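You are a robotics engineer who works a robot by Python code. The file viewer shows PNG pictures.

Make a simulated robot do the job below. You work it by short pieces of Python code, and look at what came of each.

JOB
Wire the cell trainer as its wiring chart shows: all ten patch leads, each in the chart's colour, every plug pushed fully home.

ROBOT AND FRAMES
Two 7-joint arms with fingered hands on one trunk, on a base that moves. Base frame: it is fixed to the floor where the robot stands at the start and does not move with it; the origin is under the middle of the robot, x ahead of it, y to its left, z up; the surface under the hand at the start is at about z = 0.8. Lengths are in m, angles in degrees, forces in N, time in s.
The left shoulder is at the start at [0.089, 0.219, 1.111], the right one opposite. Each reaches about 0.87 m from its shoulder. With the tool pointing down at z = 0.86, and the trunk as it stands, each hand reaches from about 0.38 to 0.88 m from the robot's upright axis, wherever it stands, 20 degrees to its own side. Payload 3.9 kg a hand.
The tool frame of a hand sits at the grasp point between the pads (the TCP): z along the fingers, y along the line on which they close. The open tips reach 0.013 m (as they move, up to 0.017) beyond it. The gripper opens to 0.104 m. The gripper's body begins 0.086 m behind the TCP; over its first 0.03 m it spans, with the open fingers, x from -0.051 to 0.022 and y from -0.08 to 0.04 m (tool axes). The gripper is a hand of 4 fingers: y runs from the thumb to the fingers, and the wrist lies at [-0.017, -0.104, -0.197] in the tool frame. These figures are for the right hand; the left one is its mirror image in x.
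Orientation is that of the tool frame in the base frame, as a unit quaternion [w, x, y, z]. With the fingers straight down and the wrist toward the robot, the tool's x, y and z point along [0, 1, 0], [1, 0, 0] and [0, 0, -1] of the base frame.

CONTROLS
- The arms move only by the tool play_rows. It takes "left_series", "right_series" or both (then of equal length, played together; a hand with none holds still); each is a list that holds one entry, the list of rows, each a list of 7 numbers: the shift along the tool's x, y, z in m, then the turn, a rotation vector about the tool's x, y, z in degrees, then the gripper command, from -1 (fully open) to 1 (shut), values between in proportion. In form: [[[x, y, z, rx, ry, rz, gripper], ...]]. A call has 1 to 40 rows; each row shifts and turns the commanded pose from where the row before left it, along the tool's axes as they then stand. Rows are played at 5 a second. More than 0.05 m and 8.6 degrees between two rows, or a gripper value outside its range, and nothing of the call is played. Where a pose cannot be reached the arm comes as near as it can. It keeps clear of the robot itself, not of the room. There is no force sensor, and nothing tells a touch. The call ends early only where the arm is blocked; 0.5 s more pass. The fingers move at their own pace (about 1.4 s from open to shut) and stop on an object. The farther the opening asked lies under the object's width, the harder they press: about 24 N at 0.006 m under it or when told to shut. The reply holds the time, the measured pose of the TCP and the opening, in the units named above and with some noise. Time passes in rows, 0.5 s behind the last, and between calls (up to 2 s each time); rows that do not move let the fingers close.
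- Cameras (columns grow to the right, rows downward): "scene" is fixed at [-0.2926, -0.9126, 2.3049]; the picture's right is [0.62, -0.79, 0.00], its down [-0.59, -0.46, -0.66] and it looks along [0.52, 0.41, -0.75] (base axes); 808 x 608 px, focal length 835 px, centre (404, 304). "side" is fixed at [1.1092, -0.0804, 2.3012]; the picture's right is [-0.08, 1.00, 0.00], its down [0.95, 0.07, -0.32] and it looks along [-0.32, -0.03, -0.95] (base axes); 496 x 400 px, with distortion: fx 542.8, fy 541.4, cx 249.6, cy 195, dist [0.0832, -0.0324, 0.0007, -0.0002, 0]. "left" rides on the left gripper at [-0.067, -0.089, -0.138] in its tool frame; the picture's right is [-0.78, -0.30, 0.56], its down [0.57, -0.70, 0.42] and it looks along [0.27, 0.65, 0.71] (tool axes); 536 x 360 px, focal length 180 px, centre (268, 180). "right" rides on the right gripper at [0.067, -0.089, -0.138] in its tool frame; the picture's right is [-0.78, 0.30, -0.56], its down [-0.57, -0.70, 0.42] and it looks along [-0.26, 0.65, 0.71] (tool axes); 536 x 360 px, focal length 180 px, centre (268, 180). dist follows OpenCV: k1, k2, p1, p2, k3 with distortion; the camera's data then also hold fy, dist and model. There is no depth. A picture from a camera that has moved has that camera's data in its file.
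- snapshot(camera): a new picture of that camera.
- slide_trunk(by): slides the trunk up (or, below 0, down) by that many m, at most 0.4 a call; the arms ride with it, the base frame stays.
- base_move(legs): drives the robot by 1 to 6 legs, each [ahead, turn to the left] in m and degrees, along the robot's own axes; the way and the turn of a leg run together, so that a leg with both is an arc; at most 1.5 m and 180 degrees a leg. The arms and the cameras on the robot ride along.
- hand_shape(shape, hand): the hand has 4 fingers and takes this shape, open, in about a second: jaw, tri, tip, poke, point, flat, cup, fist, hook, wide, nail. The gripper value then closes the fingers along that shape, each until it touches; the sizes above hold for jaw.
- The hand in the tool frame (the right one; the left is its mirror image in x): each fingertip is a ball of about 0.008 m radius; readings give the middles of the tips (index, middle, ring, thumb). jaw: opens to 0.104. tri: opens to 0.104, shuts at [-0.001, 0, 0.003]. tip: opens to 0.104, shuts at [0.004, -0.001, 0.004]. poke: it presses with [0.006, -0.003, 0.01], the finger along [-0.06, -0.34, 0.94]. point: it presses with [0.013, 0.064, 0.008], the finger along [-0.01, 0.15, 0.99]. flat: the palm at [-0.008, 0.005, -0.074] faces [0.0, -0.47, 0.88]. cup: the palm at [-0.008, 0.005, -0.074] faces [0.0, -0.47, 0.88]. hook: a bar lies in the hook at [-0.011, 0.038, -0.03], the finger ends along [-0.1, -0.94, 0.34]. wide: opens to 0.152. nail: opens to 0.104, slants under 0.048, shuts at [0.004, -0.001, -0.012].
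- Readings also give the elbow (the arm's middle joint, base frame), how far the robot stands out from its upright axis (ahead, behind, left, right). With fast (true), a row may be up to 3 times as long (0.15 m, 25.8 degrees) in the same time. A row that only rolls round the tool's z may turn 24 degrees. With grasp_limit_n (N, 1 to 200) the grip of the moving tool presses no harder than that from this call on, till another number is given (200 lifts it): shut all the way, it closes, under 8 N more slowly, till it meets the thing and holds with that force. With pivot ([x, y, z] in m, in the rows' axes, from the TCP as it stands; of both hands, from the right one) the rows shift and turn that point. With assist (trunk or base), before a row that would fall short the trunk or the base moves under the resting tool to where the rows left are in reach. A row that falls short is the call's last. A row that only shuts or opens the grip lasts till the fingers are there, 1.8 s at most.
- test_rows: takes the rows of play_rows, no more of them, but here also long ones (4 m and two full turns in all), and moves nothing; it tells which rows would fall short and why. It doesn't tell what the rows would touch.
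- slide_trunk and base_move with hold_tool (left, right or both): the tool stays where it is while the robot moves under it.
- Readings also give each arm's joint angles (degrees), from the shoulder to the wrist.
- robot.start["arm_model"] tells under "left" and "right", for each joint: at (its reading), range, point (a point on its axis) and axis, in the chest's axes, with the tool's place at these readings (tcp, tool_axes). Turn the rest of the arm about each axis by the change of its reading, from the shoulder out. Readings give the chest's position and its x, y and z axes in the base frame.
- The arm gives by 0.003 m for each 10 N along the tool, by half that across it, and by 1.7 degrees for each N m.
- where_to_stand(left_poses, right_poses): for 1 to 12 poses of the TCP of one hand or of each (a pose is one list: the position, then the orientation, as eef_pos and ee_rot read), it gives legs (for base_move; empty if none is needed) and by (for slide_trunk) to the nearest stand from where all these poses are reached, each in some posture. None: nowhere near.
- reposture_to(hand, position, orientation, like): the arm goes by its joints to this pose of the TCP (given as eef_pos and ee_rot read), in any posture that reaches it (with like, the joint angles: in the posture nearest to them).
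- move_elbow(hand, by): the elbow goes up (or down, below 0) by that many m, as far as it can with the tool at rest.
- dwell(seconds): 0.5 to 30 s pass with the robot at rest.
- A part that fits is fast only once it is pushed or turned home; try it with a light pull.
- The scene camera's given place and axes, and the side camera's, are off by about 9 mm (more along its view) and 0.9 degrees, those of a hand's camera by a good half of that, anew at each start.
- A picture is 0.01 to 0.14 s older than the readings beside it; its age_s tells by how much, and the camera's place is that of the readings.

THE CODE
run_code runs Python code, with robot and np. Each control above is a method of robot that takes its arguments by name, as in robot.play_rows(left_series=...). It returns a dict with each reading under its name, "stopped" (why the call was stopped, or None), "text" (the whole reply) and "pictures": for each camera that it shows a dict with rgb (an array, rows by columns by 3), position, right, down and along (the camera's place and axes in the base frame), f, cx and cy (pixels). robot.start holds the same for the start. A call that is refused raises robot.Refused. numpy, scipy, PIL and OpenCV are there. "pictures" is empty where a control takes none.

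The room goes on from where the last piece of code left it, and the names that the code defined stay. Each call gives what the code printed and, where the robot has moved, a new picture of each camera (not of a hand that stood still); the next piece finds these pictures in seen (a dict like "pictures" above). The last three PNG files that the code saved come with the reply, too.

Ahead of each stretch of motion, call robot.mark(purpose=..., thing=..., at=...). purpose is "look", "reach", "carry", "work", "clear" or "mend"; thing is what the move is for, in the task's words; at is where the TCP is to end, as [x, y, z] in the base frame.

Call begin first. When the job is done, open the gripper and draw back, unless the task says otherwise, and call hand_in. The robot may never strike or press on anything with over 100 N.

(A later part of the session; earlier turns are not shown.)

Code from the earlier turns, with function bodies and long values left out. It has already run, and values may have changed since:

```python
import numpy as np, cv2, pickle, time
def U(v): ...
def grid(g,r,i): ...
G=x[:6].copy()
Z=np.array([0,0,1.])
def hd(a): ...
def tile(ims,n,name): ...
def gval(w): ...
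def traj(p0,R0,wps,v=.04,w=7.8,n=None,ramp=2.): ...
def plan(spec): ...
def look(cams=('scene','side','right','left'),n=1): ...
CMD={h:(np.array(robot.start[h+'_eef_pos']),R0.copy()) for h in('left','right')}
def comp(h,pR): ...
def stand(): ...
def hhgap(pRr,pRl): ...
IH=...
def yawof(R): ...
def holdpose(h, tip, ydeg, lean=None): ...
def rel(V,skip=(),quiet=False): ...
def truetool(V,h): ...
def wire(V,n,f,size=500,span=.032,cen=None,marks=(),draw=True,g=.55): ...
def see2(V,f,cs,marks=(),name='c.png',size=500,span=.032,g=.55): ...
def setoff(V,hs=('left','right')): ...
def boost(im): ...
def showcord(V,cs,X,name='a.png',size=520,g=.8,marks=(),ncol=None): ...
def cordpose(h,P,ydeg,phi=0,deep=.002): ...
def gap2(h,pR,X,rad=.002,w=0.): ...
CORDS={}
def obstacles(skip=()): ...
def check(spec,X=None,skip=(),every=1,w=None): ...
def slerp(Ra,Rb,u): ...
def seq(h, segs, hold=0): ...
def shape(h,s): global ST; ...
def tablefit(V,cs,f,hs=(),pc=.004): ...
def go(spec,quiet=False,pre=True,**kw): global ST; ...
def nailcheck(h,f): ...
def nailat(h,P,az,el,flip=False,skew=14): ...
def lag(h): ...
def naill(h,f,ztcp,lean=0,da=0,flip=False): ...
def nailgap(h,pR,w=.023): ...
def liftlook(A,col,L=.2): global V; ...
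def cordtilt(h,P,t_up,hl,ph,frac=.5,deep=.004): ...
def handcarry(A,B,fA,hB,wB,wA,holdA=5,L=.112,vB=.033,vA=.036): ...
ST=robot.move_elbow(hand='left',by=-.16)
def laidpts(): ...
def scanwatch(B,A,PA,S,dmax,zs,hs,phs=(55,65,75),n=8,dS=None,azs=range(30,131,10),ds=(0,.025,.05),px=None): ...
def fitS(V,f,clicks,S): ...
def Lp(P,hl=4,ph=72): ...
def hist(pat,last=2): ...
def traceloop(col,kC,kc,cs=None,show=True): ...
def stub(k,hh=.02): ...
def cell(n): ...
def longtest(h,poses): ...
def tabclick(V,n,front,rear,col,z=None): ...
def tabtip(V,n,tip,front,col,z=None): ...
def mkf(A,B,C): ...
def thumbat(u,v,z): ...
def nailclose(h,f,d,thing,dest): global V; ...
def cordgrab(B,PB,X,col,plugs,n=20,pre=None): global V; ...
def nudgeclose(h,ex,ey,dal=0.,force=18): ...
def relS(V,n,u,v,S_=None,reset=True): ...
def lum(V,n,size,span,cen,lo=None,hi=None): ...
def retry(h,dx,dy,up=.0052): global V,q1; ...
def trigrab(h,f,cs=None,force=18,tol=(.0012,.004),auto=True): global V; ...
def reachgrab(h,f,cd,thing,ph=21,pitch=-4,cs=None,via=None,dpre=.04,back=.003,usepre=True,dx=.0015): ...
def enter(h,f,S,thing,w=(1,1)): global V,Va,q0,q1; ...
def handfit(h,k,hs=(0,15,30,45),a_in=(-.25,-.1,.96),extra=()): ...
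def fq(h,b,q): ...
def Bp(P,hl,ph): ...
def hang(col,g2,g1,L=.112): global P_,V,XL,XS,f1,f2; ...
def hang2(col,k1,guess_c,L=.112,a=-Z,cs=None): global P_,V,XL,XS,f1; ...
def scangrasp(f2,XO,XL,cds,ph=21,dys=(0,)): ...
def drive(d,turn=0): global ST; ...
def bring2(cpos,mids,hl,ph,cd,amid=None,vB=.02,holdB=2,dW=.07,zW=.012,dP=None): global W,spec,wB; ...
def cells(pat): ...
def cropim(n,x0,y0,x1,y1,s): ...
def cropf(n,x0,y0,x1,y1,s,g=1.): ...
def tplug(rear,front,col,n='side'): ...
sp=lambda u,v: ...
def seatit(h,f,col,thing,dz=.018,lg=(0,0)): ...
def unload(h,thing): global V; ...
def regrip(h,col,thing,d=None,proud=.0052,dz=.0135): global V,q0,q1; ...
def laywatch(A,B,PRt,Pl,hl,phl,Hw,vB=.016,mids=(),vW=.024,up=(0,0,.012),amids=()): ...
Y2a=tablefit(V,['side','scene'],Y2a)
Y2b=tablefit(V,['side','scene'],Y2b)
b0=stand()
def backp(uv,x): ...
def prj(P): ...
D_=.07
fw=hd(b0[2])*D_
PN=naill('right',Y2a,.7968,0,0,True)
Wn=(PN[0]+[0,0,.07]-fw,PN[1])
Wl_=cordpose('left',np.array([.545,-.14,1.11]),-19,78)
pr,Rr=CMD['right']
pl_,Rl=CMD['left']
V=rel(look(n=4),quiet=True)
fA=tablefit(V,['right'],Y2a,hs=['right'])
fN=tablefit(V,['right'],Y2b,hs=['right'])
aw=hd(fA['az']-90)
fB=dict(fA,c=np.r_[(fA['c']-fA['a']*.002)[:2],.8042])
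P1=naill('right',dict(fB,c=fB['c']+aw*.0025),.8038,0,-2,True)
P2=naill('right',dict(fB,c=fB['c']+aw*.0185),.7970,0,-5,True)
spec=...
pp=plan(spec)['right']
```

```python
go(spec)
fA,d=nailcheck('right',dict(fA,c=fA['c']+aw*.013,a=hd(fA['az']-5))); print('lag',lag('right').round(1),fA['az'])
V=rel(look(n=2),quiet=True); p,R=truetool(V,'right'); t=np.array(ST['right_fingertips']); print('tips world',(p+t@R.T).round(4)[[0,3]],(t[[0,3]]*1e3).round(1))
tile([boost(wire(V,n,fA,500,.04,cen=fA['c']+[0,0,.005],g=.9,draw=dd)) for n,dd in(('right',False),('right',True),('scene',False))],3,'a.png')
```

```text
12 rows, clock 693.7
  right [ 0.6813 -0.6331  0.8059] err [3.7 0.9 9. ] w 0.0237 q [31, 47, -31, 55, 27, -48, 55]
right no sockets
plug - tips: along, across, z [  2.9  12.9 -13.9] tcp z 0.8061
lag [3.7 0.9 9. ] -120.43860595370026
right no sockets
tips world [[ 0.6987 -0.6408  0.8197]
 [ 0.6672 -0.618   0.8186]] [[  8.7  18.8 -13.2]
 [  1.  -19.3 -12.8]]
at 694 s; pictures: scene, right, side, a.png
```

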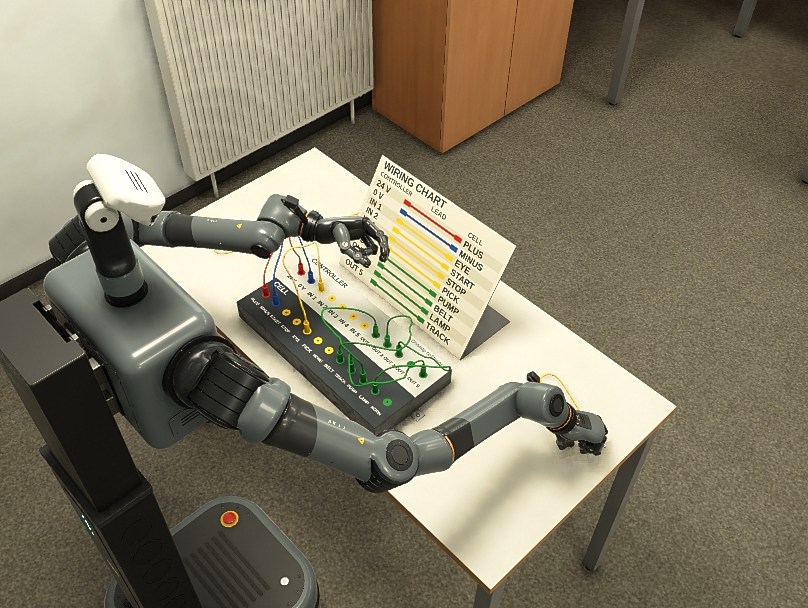

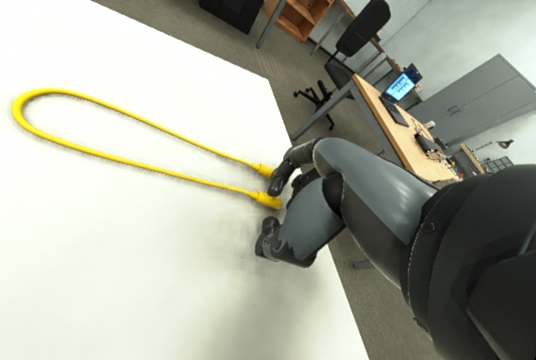

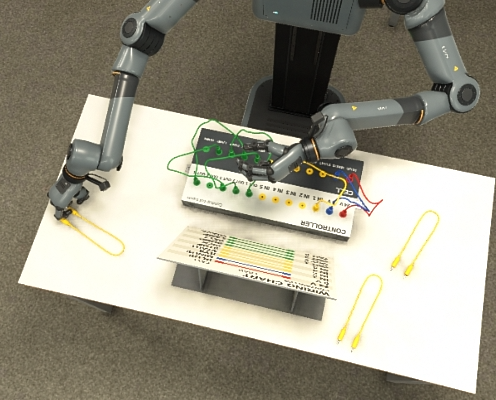

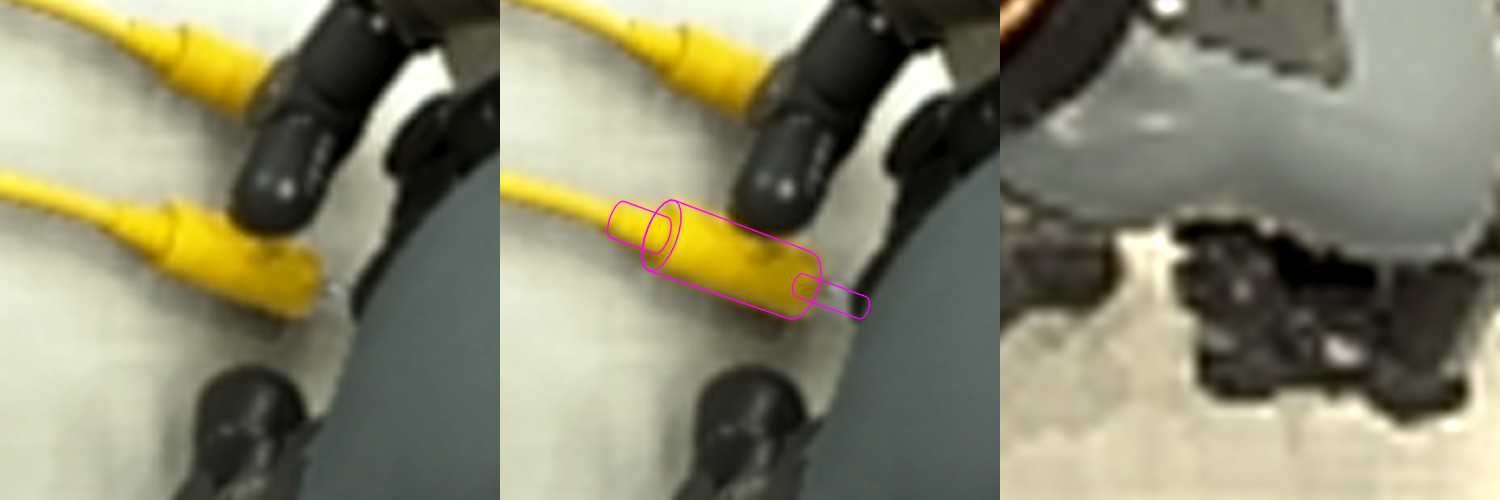

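```python
robot.mark(purpose='mend',thing='part the two yellow plugs',at=[.655,-.615,.835])
R0=CMD['right'][1]; TI=np.array([.012,.059,.003])
gapP=np.r_[((Y2a['c']+Y2b['c'])/2+[-.001,-.002,0])[:2],.833]
Pg=(gapP-R0@TI,R0); print(Pg[0])
p=CMD['right'][0]; T=traj(p,R0,[(p+[0,0,.018],R0)],.007,ramp=1); n=len(T); T+=traj(*T[-1],[(Pg[0]+[.012,-.008,.006],R0),comp('right',Pg)],.008,ramp=1)
go({'right':dict(T=T,gs=[gval(.021)]*(n+1)+[-1.])})
V=rel(look(n=4),quiet=True); setoff(V)
fA=tablefit(V,['right'],Y2a,hs=['right']); fN=tablefit(V,['right'],Y2b,hs=['right']); print(fA['c'],fA['az'],fA['rms'],fN['c'],fN['az'],fN['rms'])
p,R=truetool(V,'right'); t=np.array(ST['right_fingertips']); print('tips world',(p+t@R.T).round(4),(t*1e3).round(1).tolist())
tile([boost(wire(V,n,fA,500,.05,cen=fA['c']+[.012,-.006,.01],g=.9,draw=dd)) for n,dd in(('right',True),('scene',False),('side',False))],3,'a.png')
```

```text
[ 0.6618 -0.613   0.8357]
9 rows, clock 695.9
  right [ 0.6603 -0.6125  0.8344] err [-1.   0.7 -1.1] w 0.1019 q [24, 52, -28, 71, 27, -56, 60]
right no sockets
[ 0.6901 -0.6392  0.8046] -121.78088696227489 0.0723858124435618 [ 0.7248 -0.656   0.8042] -119.45266804866105 0.06046576388491932
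tips world [[ 0.7079 -0.6447  0.8329]
 [ 0.6501 -0.6163  0.8829]
 [ 0.6338 -0.6271  0.8896]
 [ 0.6204 -0.5673  0.8344]] [[12.3, 56.0, 3.8], [-10.9, -3.6, -46.8], [-30.2, -6.6, -53.6], [-0.1, -60.1, 1.4]]
at 696 s; pictures: scene, right, side, a.png
```

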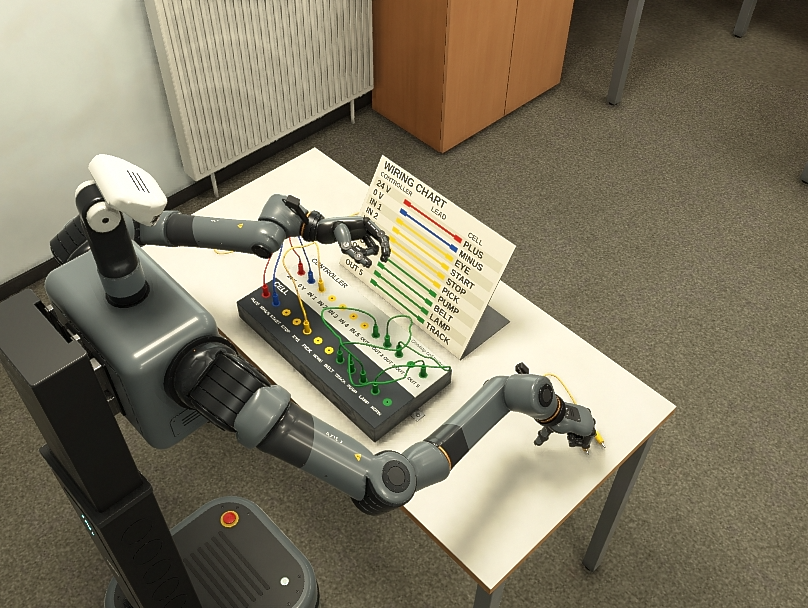

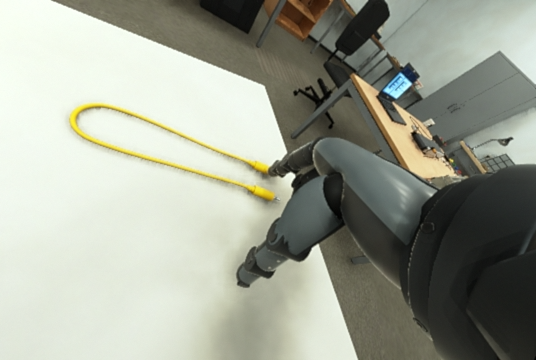

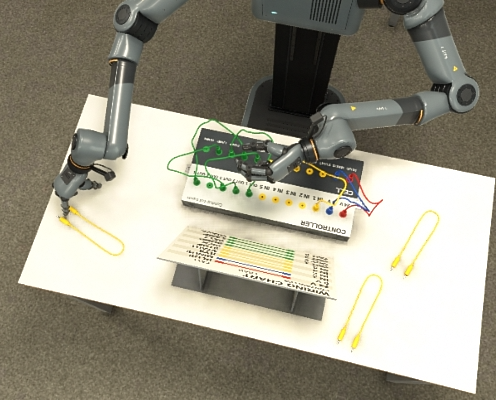

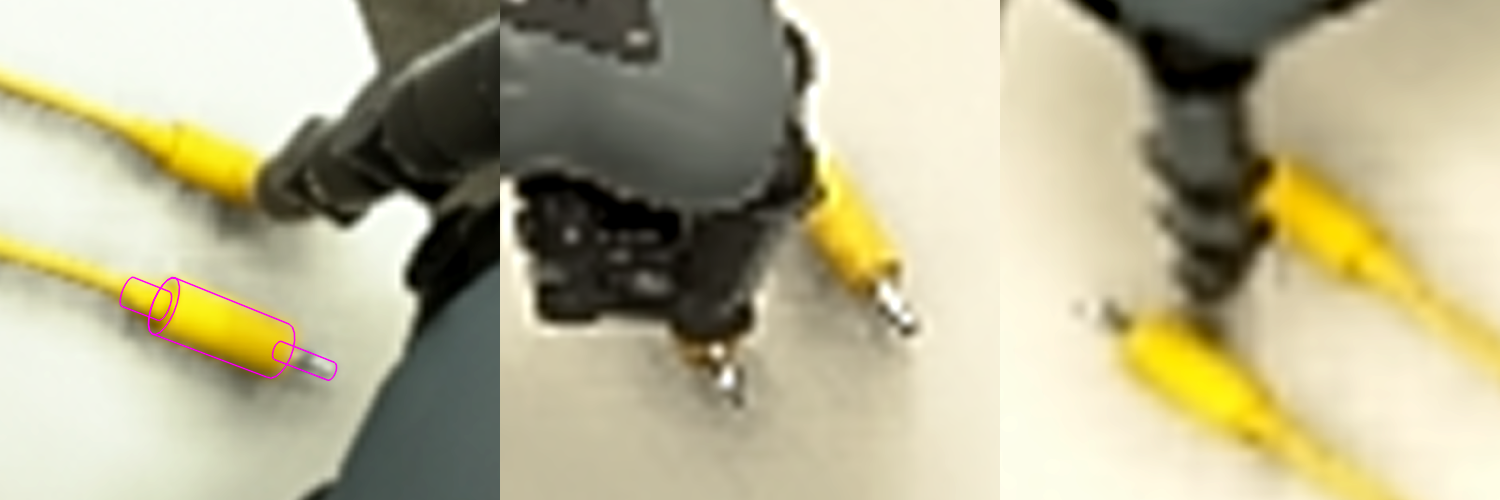

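```python
aw=hd(fA['az']-90); p=CMD['right'][0]; pd=p+[-.0003,-.0025,.8088-.8329]
go({'right':dict(T=seq('right',[dict(wps=[(pd,R0)],v=.008,ramp=1),dict(wps=[(pd+aw*.023,R0)],v=.007,ramp=1)]))})
V=rel(look(n=4),quiet=True)
fA=tablefit(V,['right'],dict(fA,c=fA['c']+aw*.017,a=hd(fA['az']-8)),hs=['right']); fN=tablefit(V,['right'],fN,hs=['right']); print(fA['c'],fA['az'],fA['rms'],fN['c'],fN['az'],fN['rms'])
p,R=truetool(V,'right'); t=np.array(ST['right_fingertips']); print('tips world',(p+t@R.T).round(4)[[0,3]])
tile([boost(wire(V,n,fA,500,.05,cen=fA['c']+[.012,-.006,.01],g=.9,draw=dd)) for n,dd in(('right',True),('scene',False),('side',False))],3,'a.png')
```

```text
8 rows, clock 698.0
  right [ 0.6424 -0.6036  0.8107] err [ 0.9  0.  -0.7] w 0.1019 q [19, 52, -28, 74, 24, -55, 62]
right no sockets
[ 0.6756 -0.6298  0.8051] -126.74490264594185 0.12881444707643183 [ 0.724  -0.6567  0.8041] -119.17933206289368 0.05207971945144401
tips world [[ 0.6871 -0.6367  0.8078]
 [ 0.5997 -0.5592  0.8094]]
at 698 s; pictures: scene, right, side, a.png
```

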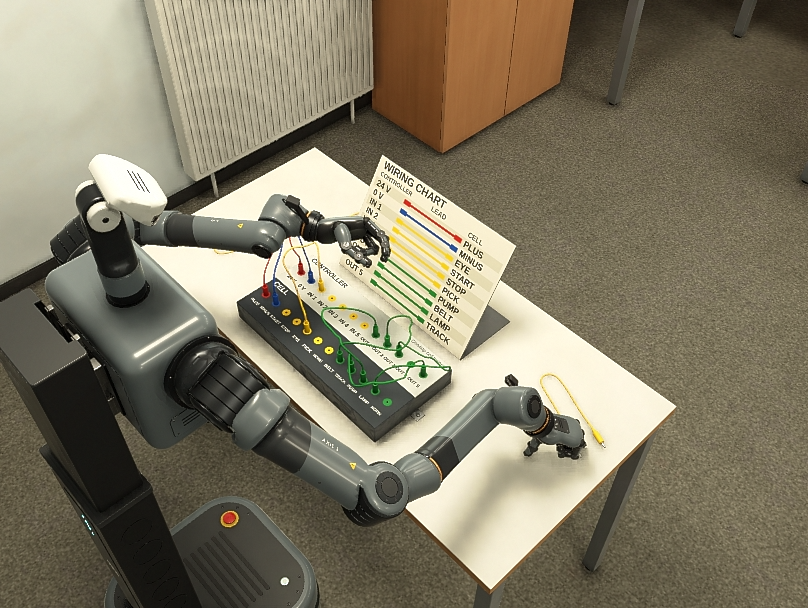

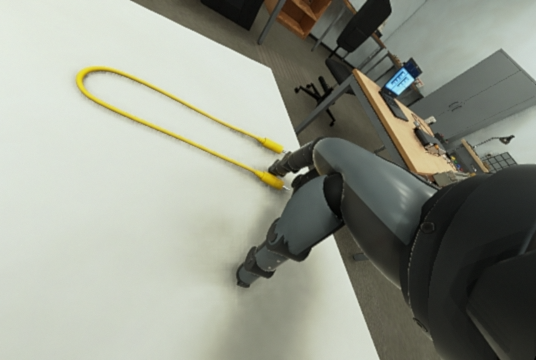

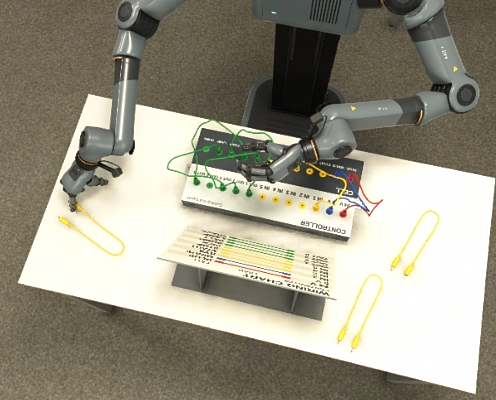

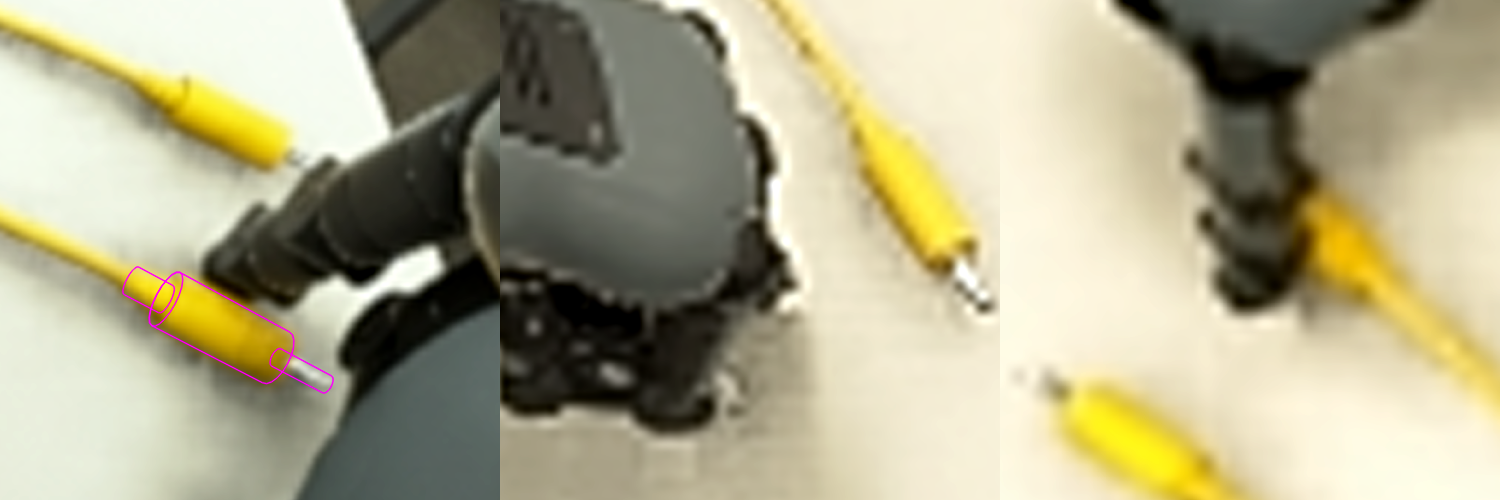

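```python
robot.mark(purpose='reach',thing='yellow patch lead (IN 2 to START), first plug',at=[.675,-.63,.797])
fB=dict(fA,c=np.r_[(fA['c']-fA['a']*.002-aw*.001)[:2],.8042]); PN=naill('right',fB,.7968,0,0,True); p=CMD['right'][0]
T=traj(p,R0,[(p-aw*.012+[0,0,.014],R0),comp('right',(PN[0]+[0,0,.028],PN[1]))],.007,ramp=1); n=len(T); T+=[T[-1]]*1+traj(*T[-1],[comp('right',PN)],.007,ramp=1)
go({'right':dict(T=T,gs=[-1.,-1.]+[gval(.022)])})
fA,d=nailcheck('right',fA); print('lag',lag('right').round(1),fA['az'])
V=rel(look(n=2),quiet=True); p,R=truetool(V,'right'); t=np.array(ST['right_fingertips']); print('tips world',(p+t@R.T).round(4)[[0,3]],(t[[0,3]]*1e3).round(1))
tile([boost(wire(V,n,fA,500,.04,cen=fA['c']+[0,0,.005],g=.9,draw=dd)) for n,dd in(('right',False),('right',True),('scene',False))],3,'a.png')
```

```text
14 rows, clock 701.0
  right [ 0.676  -0.6355  0.7956] err [ 0.6 -1.2 -0.5] w 0.0224 q [31, 45, -31, 53, 25, -49, 58]
right no sockets
plug - tips: along, across, z [ 0.5 -2.4 -3.5] tcp z 0.7969
lag [ 0.6 -1.2 -0.5] -124.68938468851998
right no sockets
tips world [[ 0.6943 -0.6429  0.8088]
 [ 0.6653 -0.6198  0.811 ]] [[  8.6  17.9 -11.9]
 [  0.9 -18.3 -14.2]]
at 701 s; pictures: scene, right, side, a.png
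```

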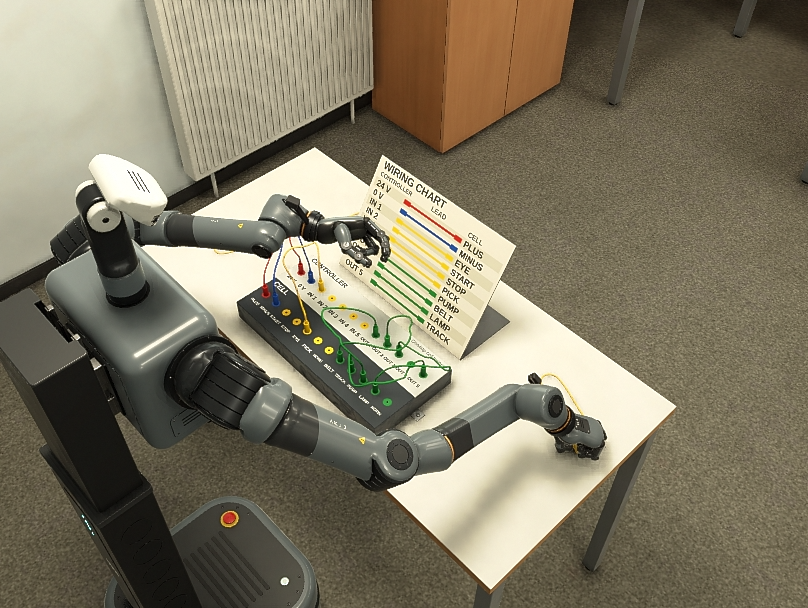

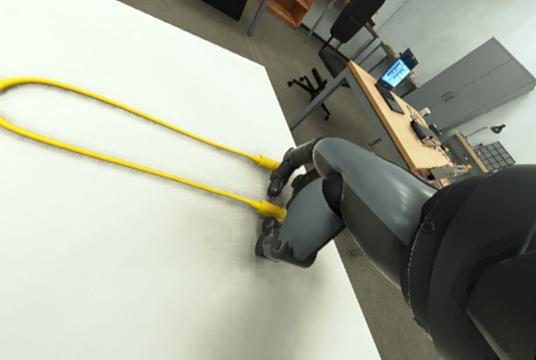

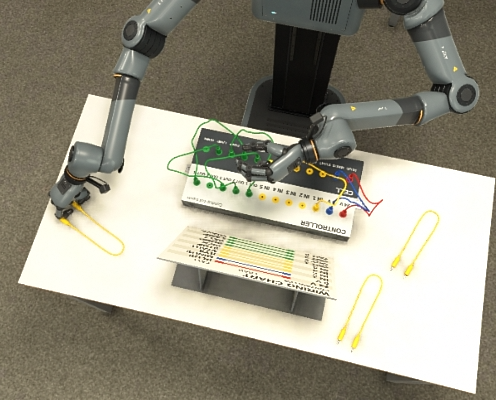

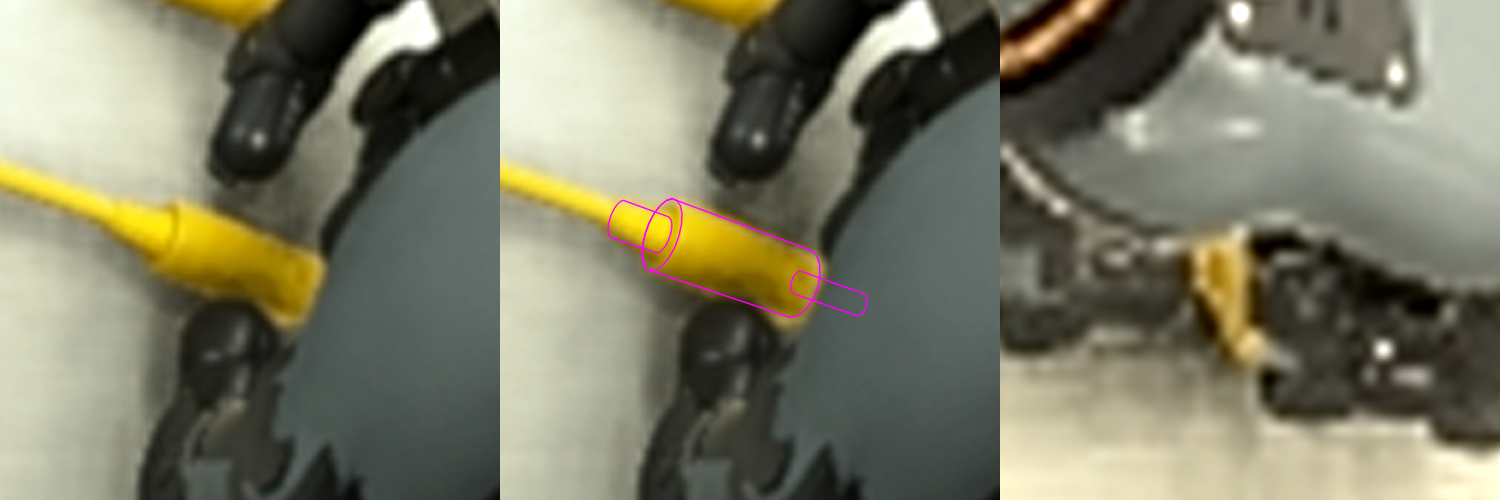

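```python
ok=nailclose('right',fA,d,'yellow patch lead (IN 2 to START)',[.635,-.52,1.235]); print(ok)
wr=[nailat('right',[.695,-.605,.915],-124,16,True),nailat('right',[.69,-.565,1.07],-119,30,True),nailat('right',[.635,-.52,1.235],-111,40,True)+(.022,)]
Wl=cordpose('left',np.array([.65,-.385,1.11]),-19,82)
TR=seq('right',[dict(wps=wr,v=.028,w=6.8,ramp=2)]); TL=seq('left',[dict(wps=[Wl],v=.03,ramp=3)],hold=max(len(TR)-10,0))
spec={'right':dict(T=TR),'left':dict(T=TL)}
check(spec,every=4)
for ph in(86,80):
    q=cordpose('left',np.array([.648,-.487,1.118]),-19,ph,deep=.004); print(ph,hhgap(wr[-1][:2],q),fq('left',stand(),q))
```

```text
closed 0.0084 [[8.1, 8.9, -11.8], [1.3, -14.5, -13.4]]
right no sockets
span mm 25.1
True
 0 hh  347 | r [ 0.677 -0.632  0.827] floor 17.2 chart 214 plugs 227.3 laid (157.7, (45, 73)) | l [ 0.611 -0.148  1.115] floor 223.6 chart 214 plugs 188.5 laid (109.6, (45, 217))
 4 hh  267 | r [ 0.691 -0.606  0.929] floor 118.0 chart 171 plugs 226.0 laid (147.4, (45, 73)) | l [ 0.611 -0.148  1.115] floor 223.6 chart 214 plugs 188.5 laid (109.6, (45, 217))
 8 hh  230 | r [ 0.688 -0.578  1.042] floor 230.3 chart 182 plugs 266.6 laid (181.7, (46, 73)) | l [ 0.611 -0.148  1.115] floor 223.6 chart 214 plugs 188.5 laid (109.6, (45, 217))
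12 hh  142 | r [ 0.674 -0.554  1.135] floor 323.4 chart 226 plugs 318.6 laid (230.4, (46, 73)) | l [ 0.625 -0.232  1.113] floor 218.1 chart 190 plugs 185.0 laid (106.9, (31, 267))
16 hh  124 | r [ 0.642 -0.533  1.215] floor 401.1 chart 296 plugs 369.6 laid (278.4, (46, 72)) | l [ 0.647 -0.361  1.112] floor 209.6 chart 153 plugs 172.7 laid (101.0, (43, 259))
18 hh  114 | r [ 0.632 -0.528  1.232] floor 414.5 chart 314 plugs 381.3 laid (289.7, (46, 72)) | l [ 0.651 -0.383  1.111] floor 208.1 chart 147 plugs 170.9 laid (96.2, (44, 259))
19 rows: every row is in reach
86 (0.056, (29, 29))   8
80 (0.042, (29, 29))  10
at 704 s; pictures: scene, right, side, a.png
```

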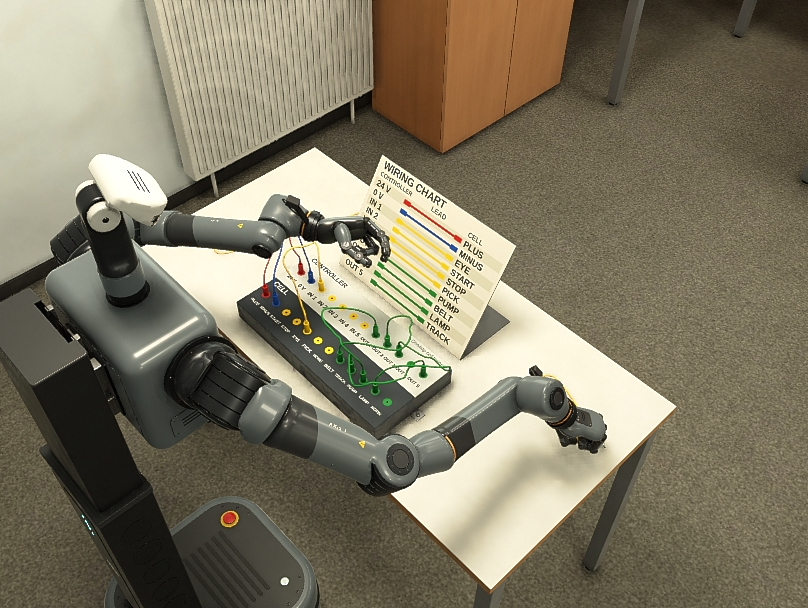

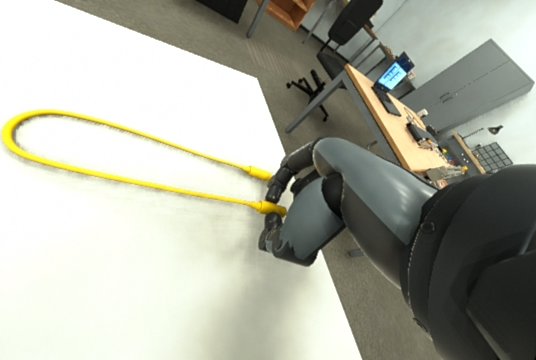

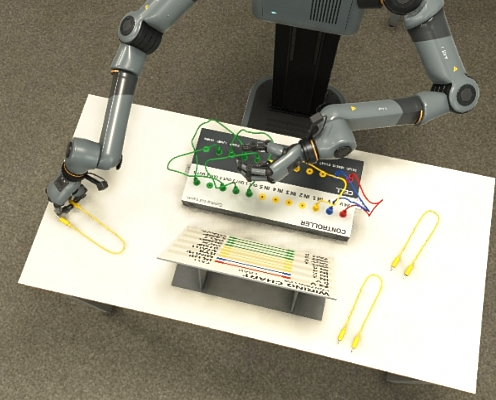

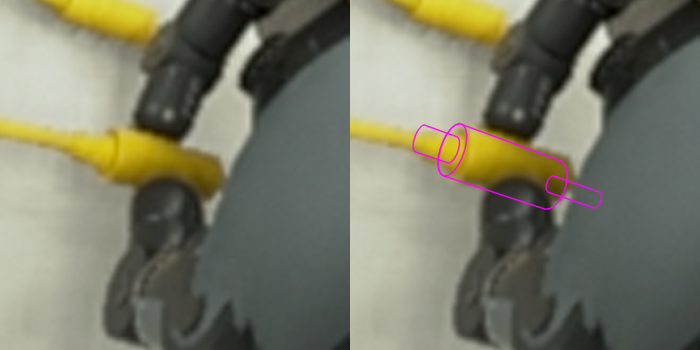

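```python
wr=[nailat('right',[.695,-.605,.915],-124,16,True),nailat('right',[.685,-.555,1.075],-119,30,True),nailat('right',[.625,-.49,1.24],-111,40,True)+(.02,)]
Wl=cordpose('left',np.array([.64,-.355,1.115]),-19,82)
TR=seq('right',[dict(wps=wr,v=.027,w=6.8,ramp=3)]); TL=seq('left',[dict(wps=[Wl],v=.028,ramp=3)],hold=max(len(TR)-10,0))
spec={'right':dict(T=TR),'left':dict(T=TL)}
go(spec); V=look(n=1); V=look(n=1); V=look(n=2)
fA,X=liftlook('right','y',.36)
```

```text
22 rows, clock 708.5
  right [ 0.6227 -0.5011  1.2367] err [ 0.5 -2.8 -0.2] w 0.0073 q [54, 64, -32, 106, 22, -115, 32]
  left [ 0.6393 -0.3553  1.1149] err [-1.2 -2.1 -1.4] w 0.0231 q [44, 7, -48, 88, 31, -24, 93]
left no sockets
right no sockets
left no sockets
right no sockets
c [ 0.6248 -0.4897  1.2416] lean(deg x,y) [ -8.9 -45.3] sd [0.4  0.45 0.46] rms 0.26
   in hand c [  5.1  -2.5 -11.4] a [-0.926  0.372  0.054] tips along [ 1.4 12.8 -0.9] dist [11.7 45.5 11.8]
[[0.628, -0.473, 1.229], [0.633, -0.463, 1.207], [0.633, -0.456, 1.185], [0.632, -0.451, 1.161], [0.629, -0.446, 1.138], [0.624, -0.443, 1.115], [0.616, -0.437, 1.093], [0.607, -0.43, 1.072], [0.606, -0.428, 1.049], [0.612, -0.433, 1.026], [0.623, -0.435, 1.005], [0.63, -0.436, 0.983], [0.634, -0.439, 0.959], [0.636, -0.439, 0.935], [0.638, -0.438, 0.911], [0.64, -0.436, 0.887]]
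at 711 s; pictures: scene, right, left, side, a.png
```

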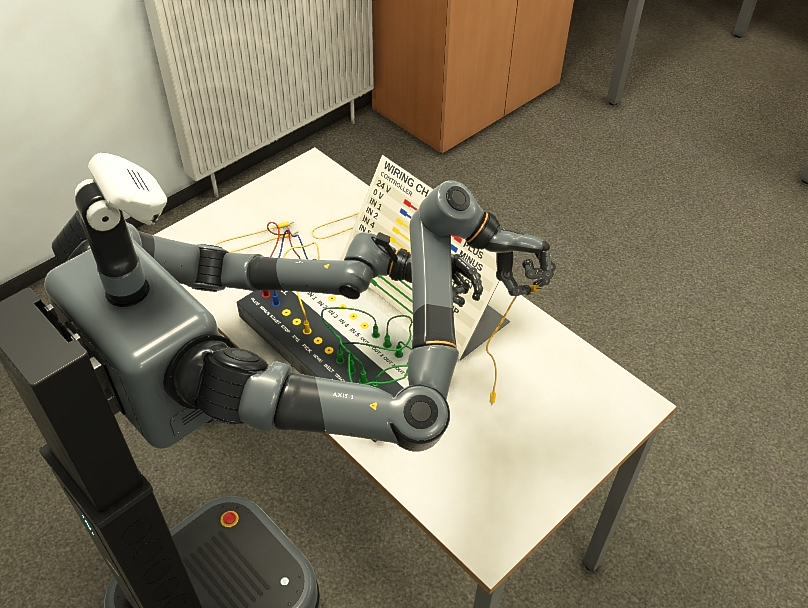

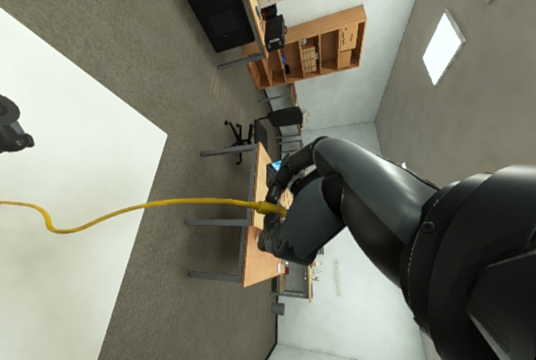

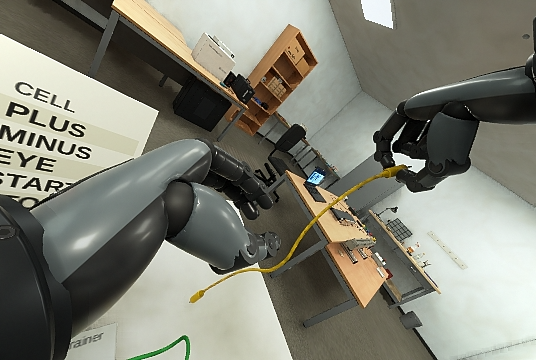

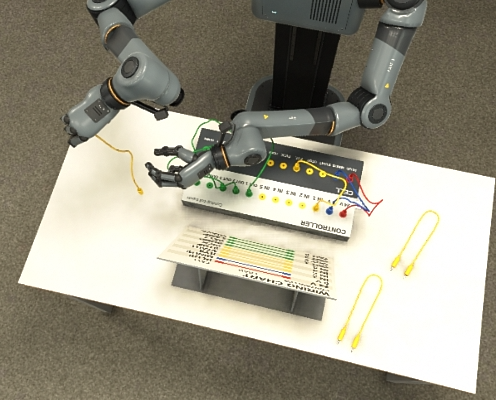

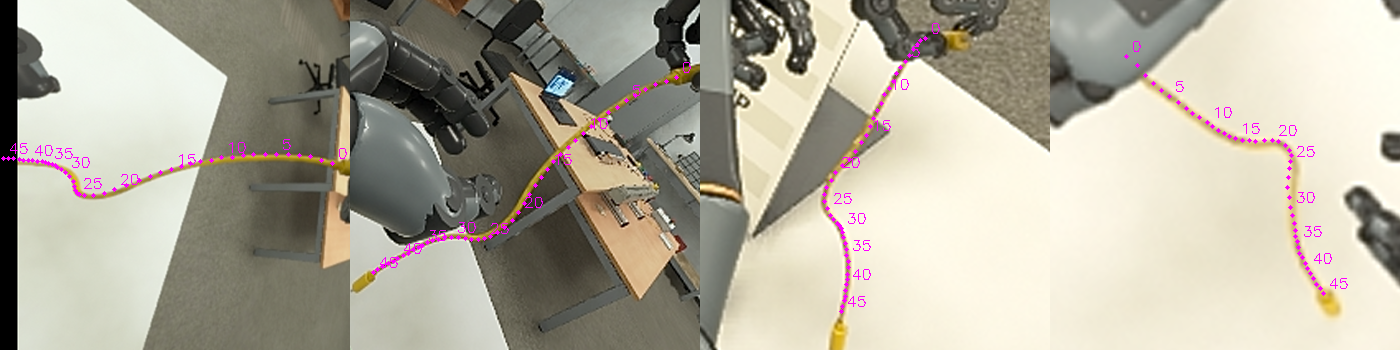

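```python
i=14; t_=U(X[i-2]-X[i+2]); PB=cordtilt('left',X[i],t_,-19,84,.55); print(X[i],(PB[1].T@t_).round(2),hhgap(CMD['right'],PB),fq('left',stand(),PB))
assert hhgap(CMD['right'],PB)[0]>.025
robot.mark(purpose='reach',thing='yellow lead: its cord',at=[float(x) for x in PB[0]])
pre=(PB[0]-PB[1][:,2]*.03,PB[1])
cordgrab('left',PB,X,'y',[fA],n=19,pre=pre); print(ST['left_joint angles'])
```

```text
[ 0.6262 -0.4441  1.1225] [-0.99  0.12 -0.02] (0.042, (29, 29))  19
left no sockets
right no sockets
cord in tool [ 0.9 -1.3  3.3]
closed [[-6.9, 3.6, 5.5], [10.9, 4.1, 4.8], [0.0, -9.7, 4.0]]
[55.0, -4.5, -52.4, 70.6, 22.4, -22.1, 113.4]
at 714 s; pictures: scene, left, side, a.png
```

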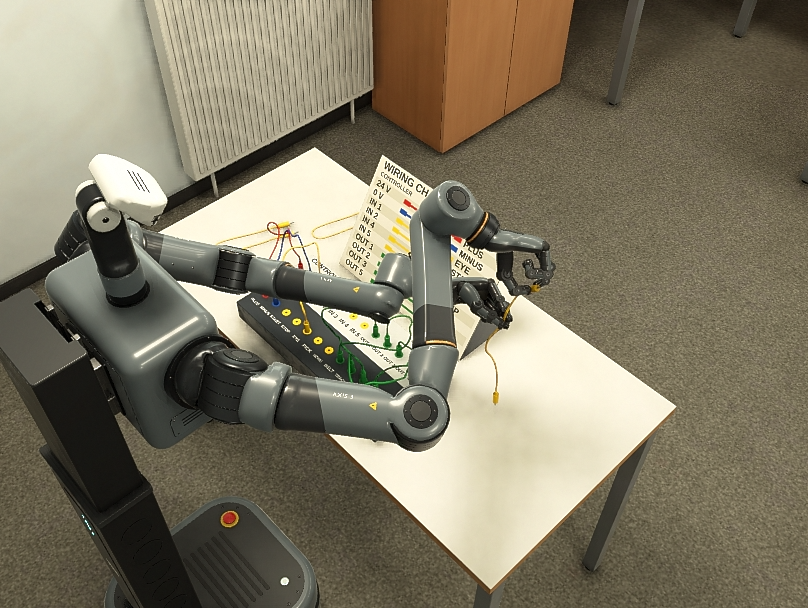

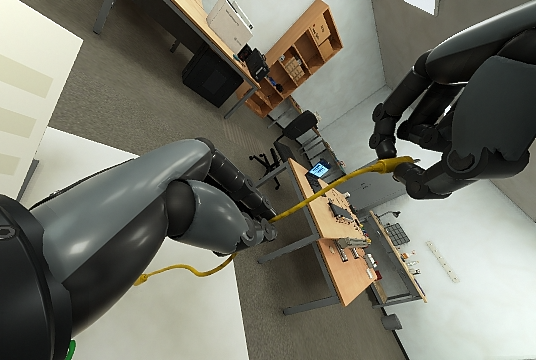

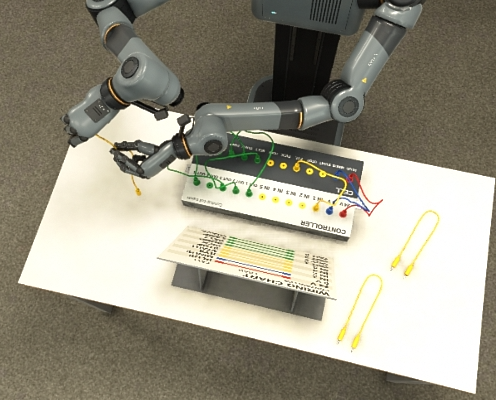

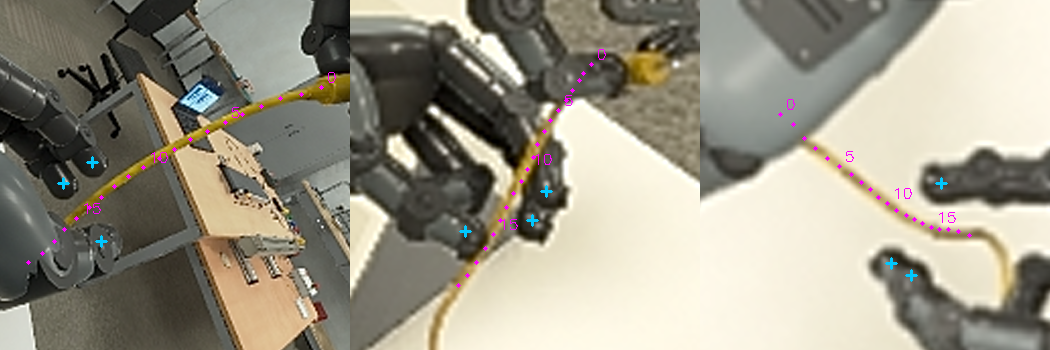

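```python
V=rel(look(n=6),quiet=True)
old={k:v.copy() for k,v in CORDS.items()}
A_=[traceloop('y',2,4,cs=['scene','side'],show=False),traceloop('b',1,1,cs=['scene','side'],show=False),traceloop('g',7,9,cs=['scene','side'],show=False)]
showcord(V,['scene','side'],np.concatenate(A_),size=750,ncol=2)
for k in('2-4','1-1','7-9'): print(k,np.linalg.norm(old[k][:,None]-CORDS[k][None],axis=2).min(1).max().round(3))
```

```text
left no sockets
right no sockets
[[0.535, -0.008, 0.888], [0.536, -0.001, 0.919], [0.546, 0.005, 0.948], [0.56, -0.001, 0.977], [0.573, -0.007, 1.005], [0.586, -0.013, 1.034], [0.604, 0.005, 1.05], [0.616, 0.015, 1.025], [0.62, 0.022, 0.994], [0.632, 0.033, 0.967], [0.643, 0.044, 0.939], [0.649, 0.053, 0.909]]
[[0.552, 0.105, 0.888], [0.559, 0.113, 0.918], [0.578, 0.119, 0.943], [0.592, 0.116, 0.971], [0.6, 0.11, 1.001], [0.614, 0.108, 1.029], [0.608, 0.087, 1.048], [0.62, 0.072, 1.028], [0.631, 0.08, 1.0], [0.64, 0.084, 0.969], [0.65, 0.091, 0.94], [0.647, 0.092, 0.909]]
[[0.506, -0.196, 0.888], [0.5, -0.193, 0.92], [0.491, -0.181, 0.948], [0.484, -0.164, 0.973], [0.492, -0.135, 0.983], [0.496, -0.104, 0.989], [0.515, -0.081, 0.981], [0.522, -0.076, 0.951], [0.53, -0.087, 0.922], [0.548, -0.099, 0.902], [0.577, -0.112, 0.897], [0.605, -0.127, 0.894]]
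2-4 0.069
1-1 0.085
7-9 0.057
at 718 s; pictures: a.png
```

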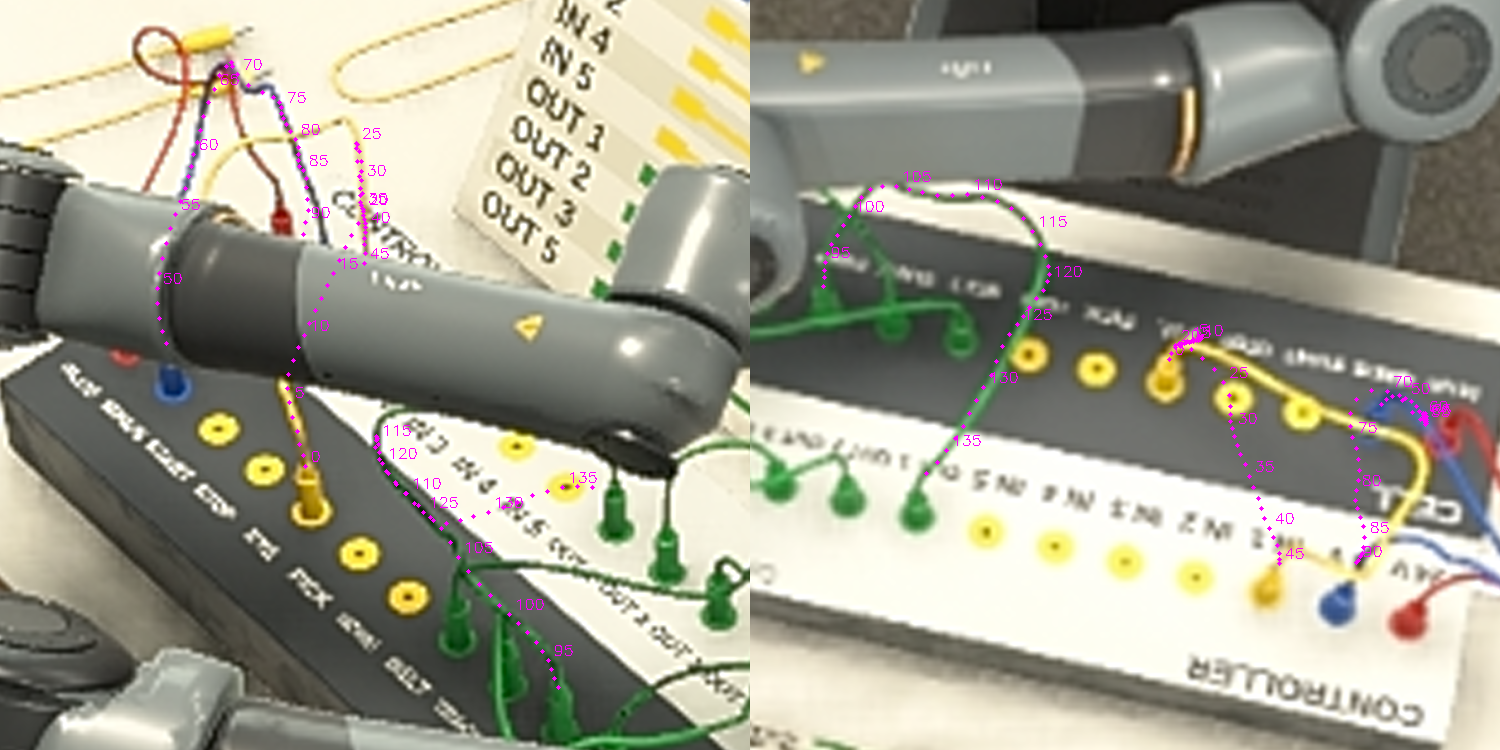

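```python
CORDS.update(old)
showcord(V,['scene','side'],np.concatenate([CORDS[k] for k in('2-4','1-1','0-0','7-9')]),size=750,ncol=2)
IH['left']=(np.array([.002,.0008,.0068]),U([.24,-.1,.96])); IH['right']=(np.array([-.002,.0008,.0068]),U([-.24,-.1,.96]))
b1=(.036,.003,-8.3,1.234)
for k in((1,2),(0,3),(1,3),(0,5),(1,5),(0,6)):
  for h_,hs_ in(('right',(0,15,30,45)),('left',(-15,-30,-45,-60))):
    s=''
    for hdg in hs_:
        q=holdpose(h_,grid(G,*k)-[0,0,.0135],hdg)
        g={c:min(gap2(h_,(q[0]+Z*dz,q[1]),CORDS[c],.002,w_)[0] for dz,w_ in((0,.026),(.02,.004))) for c in CORDS}; c=min(g,key=g.get)
        s+=' | %d m%s pl %.0f %s %.0f'%(hdg,fq(h_,b1,q),min(gap2(h_,q,obstacles(()),.006,w_)[0] for w_ in(.004,.026)),c,g[c])
    print(k,h_[0],s)
```

```text
(1, 2) r  | 0 m 33 pl 15 2-4 -11 | 15 m 39 pl 13 2-4 -13 | 30 m 41 pl 8 2-4 -14 | 45 m 44 pl 2 2-4 -14
(1, 2) l  | -15 m 20 pl 2 1-1 -11 | -30 m 21 pl 6 2-4 -7 | -45 m 24 pl 13 2-4 -8 | -60 m 30 pl 6 2-4 -10
(0, 3) r  | 0 m 36 pl 15 7-9 6 | 15 m 42 pl 13 7-9 3 | 30 m 47 pl 8 2-4 10 | 45 m 50 pl 2 2-4 5
(0, 3) l  | -15 m 40 pl 2 2-4 -7 | -30 m 42 pl 6 2-4 -12 | -45 m 46 pl 13 2-4 -27 | -60 m 52 pl 6 1-1 -26
(1, 3) r  | 0 m 38 pl 3 2-4 -5 | 15 m 36 pl 7 2-4 -6 | 30 m 38 pl 13 2-4 -9 | 45 m 40 pl 4 7-9 -18
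(1, 3) l  | -15 m 22 pl 16 2-4 -10 | -30 m 22 pl 14 2-4 -11 | -45 m 24 pl 9 2-4 -14 | -60 m 29 pl 3 2-4 -12
(0, 5) r  | 0 m 46 pl 25 7-9 -8 | 15 m 47 pl 29 7-9 2 | 30 m 50 pl 36 7-9 -0 | 45 m 56 pl 28 7-9 -2
(0, 5) l  | -15 m 43 pl 48 7-9 16 | -30 m 44 pl 48 2-4 25 | -45 m 47 pl 43 2-4 18 | -60 m 53 pl 37 2-4 -0
(1, 5) r  | 0 m 30 pl 15 7-9 -8 | 15 m 29 pl 13 7-9 -21 | 30 m 31 pl 8 7-9 -33 | 45 m 34 pl 2 7-9 -13
(1, 5) l  | -15 m 26 pl 2 2-4 -8 | -30 m 26 pl 6 2-4 -3 | -45 m 27 pl 13 2-4 7 | -60 m 31 pl 6 2-4 7
(0, 6) r  | 0 m 44 pl 3 7-9 -11 | 15 m 44 pl 7 7-9 -5 | 30 m 47 pl 13 7-9 -2 | 45 m 54 pl 4 8-7 -4
(0, 6) l  | -15 m 46 pl 16 7-9 5 | -30 m 47 pl 14 7-9 13 | -45 m 49 pl 9 7-9 14 | -60 m 55 pl 3 7-9 7
at 718 s; pictures: a.png
```

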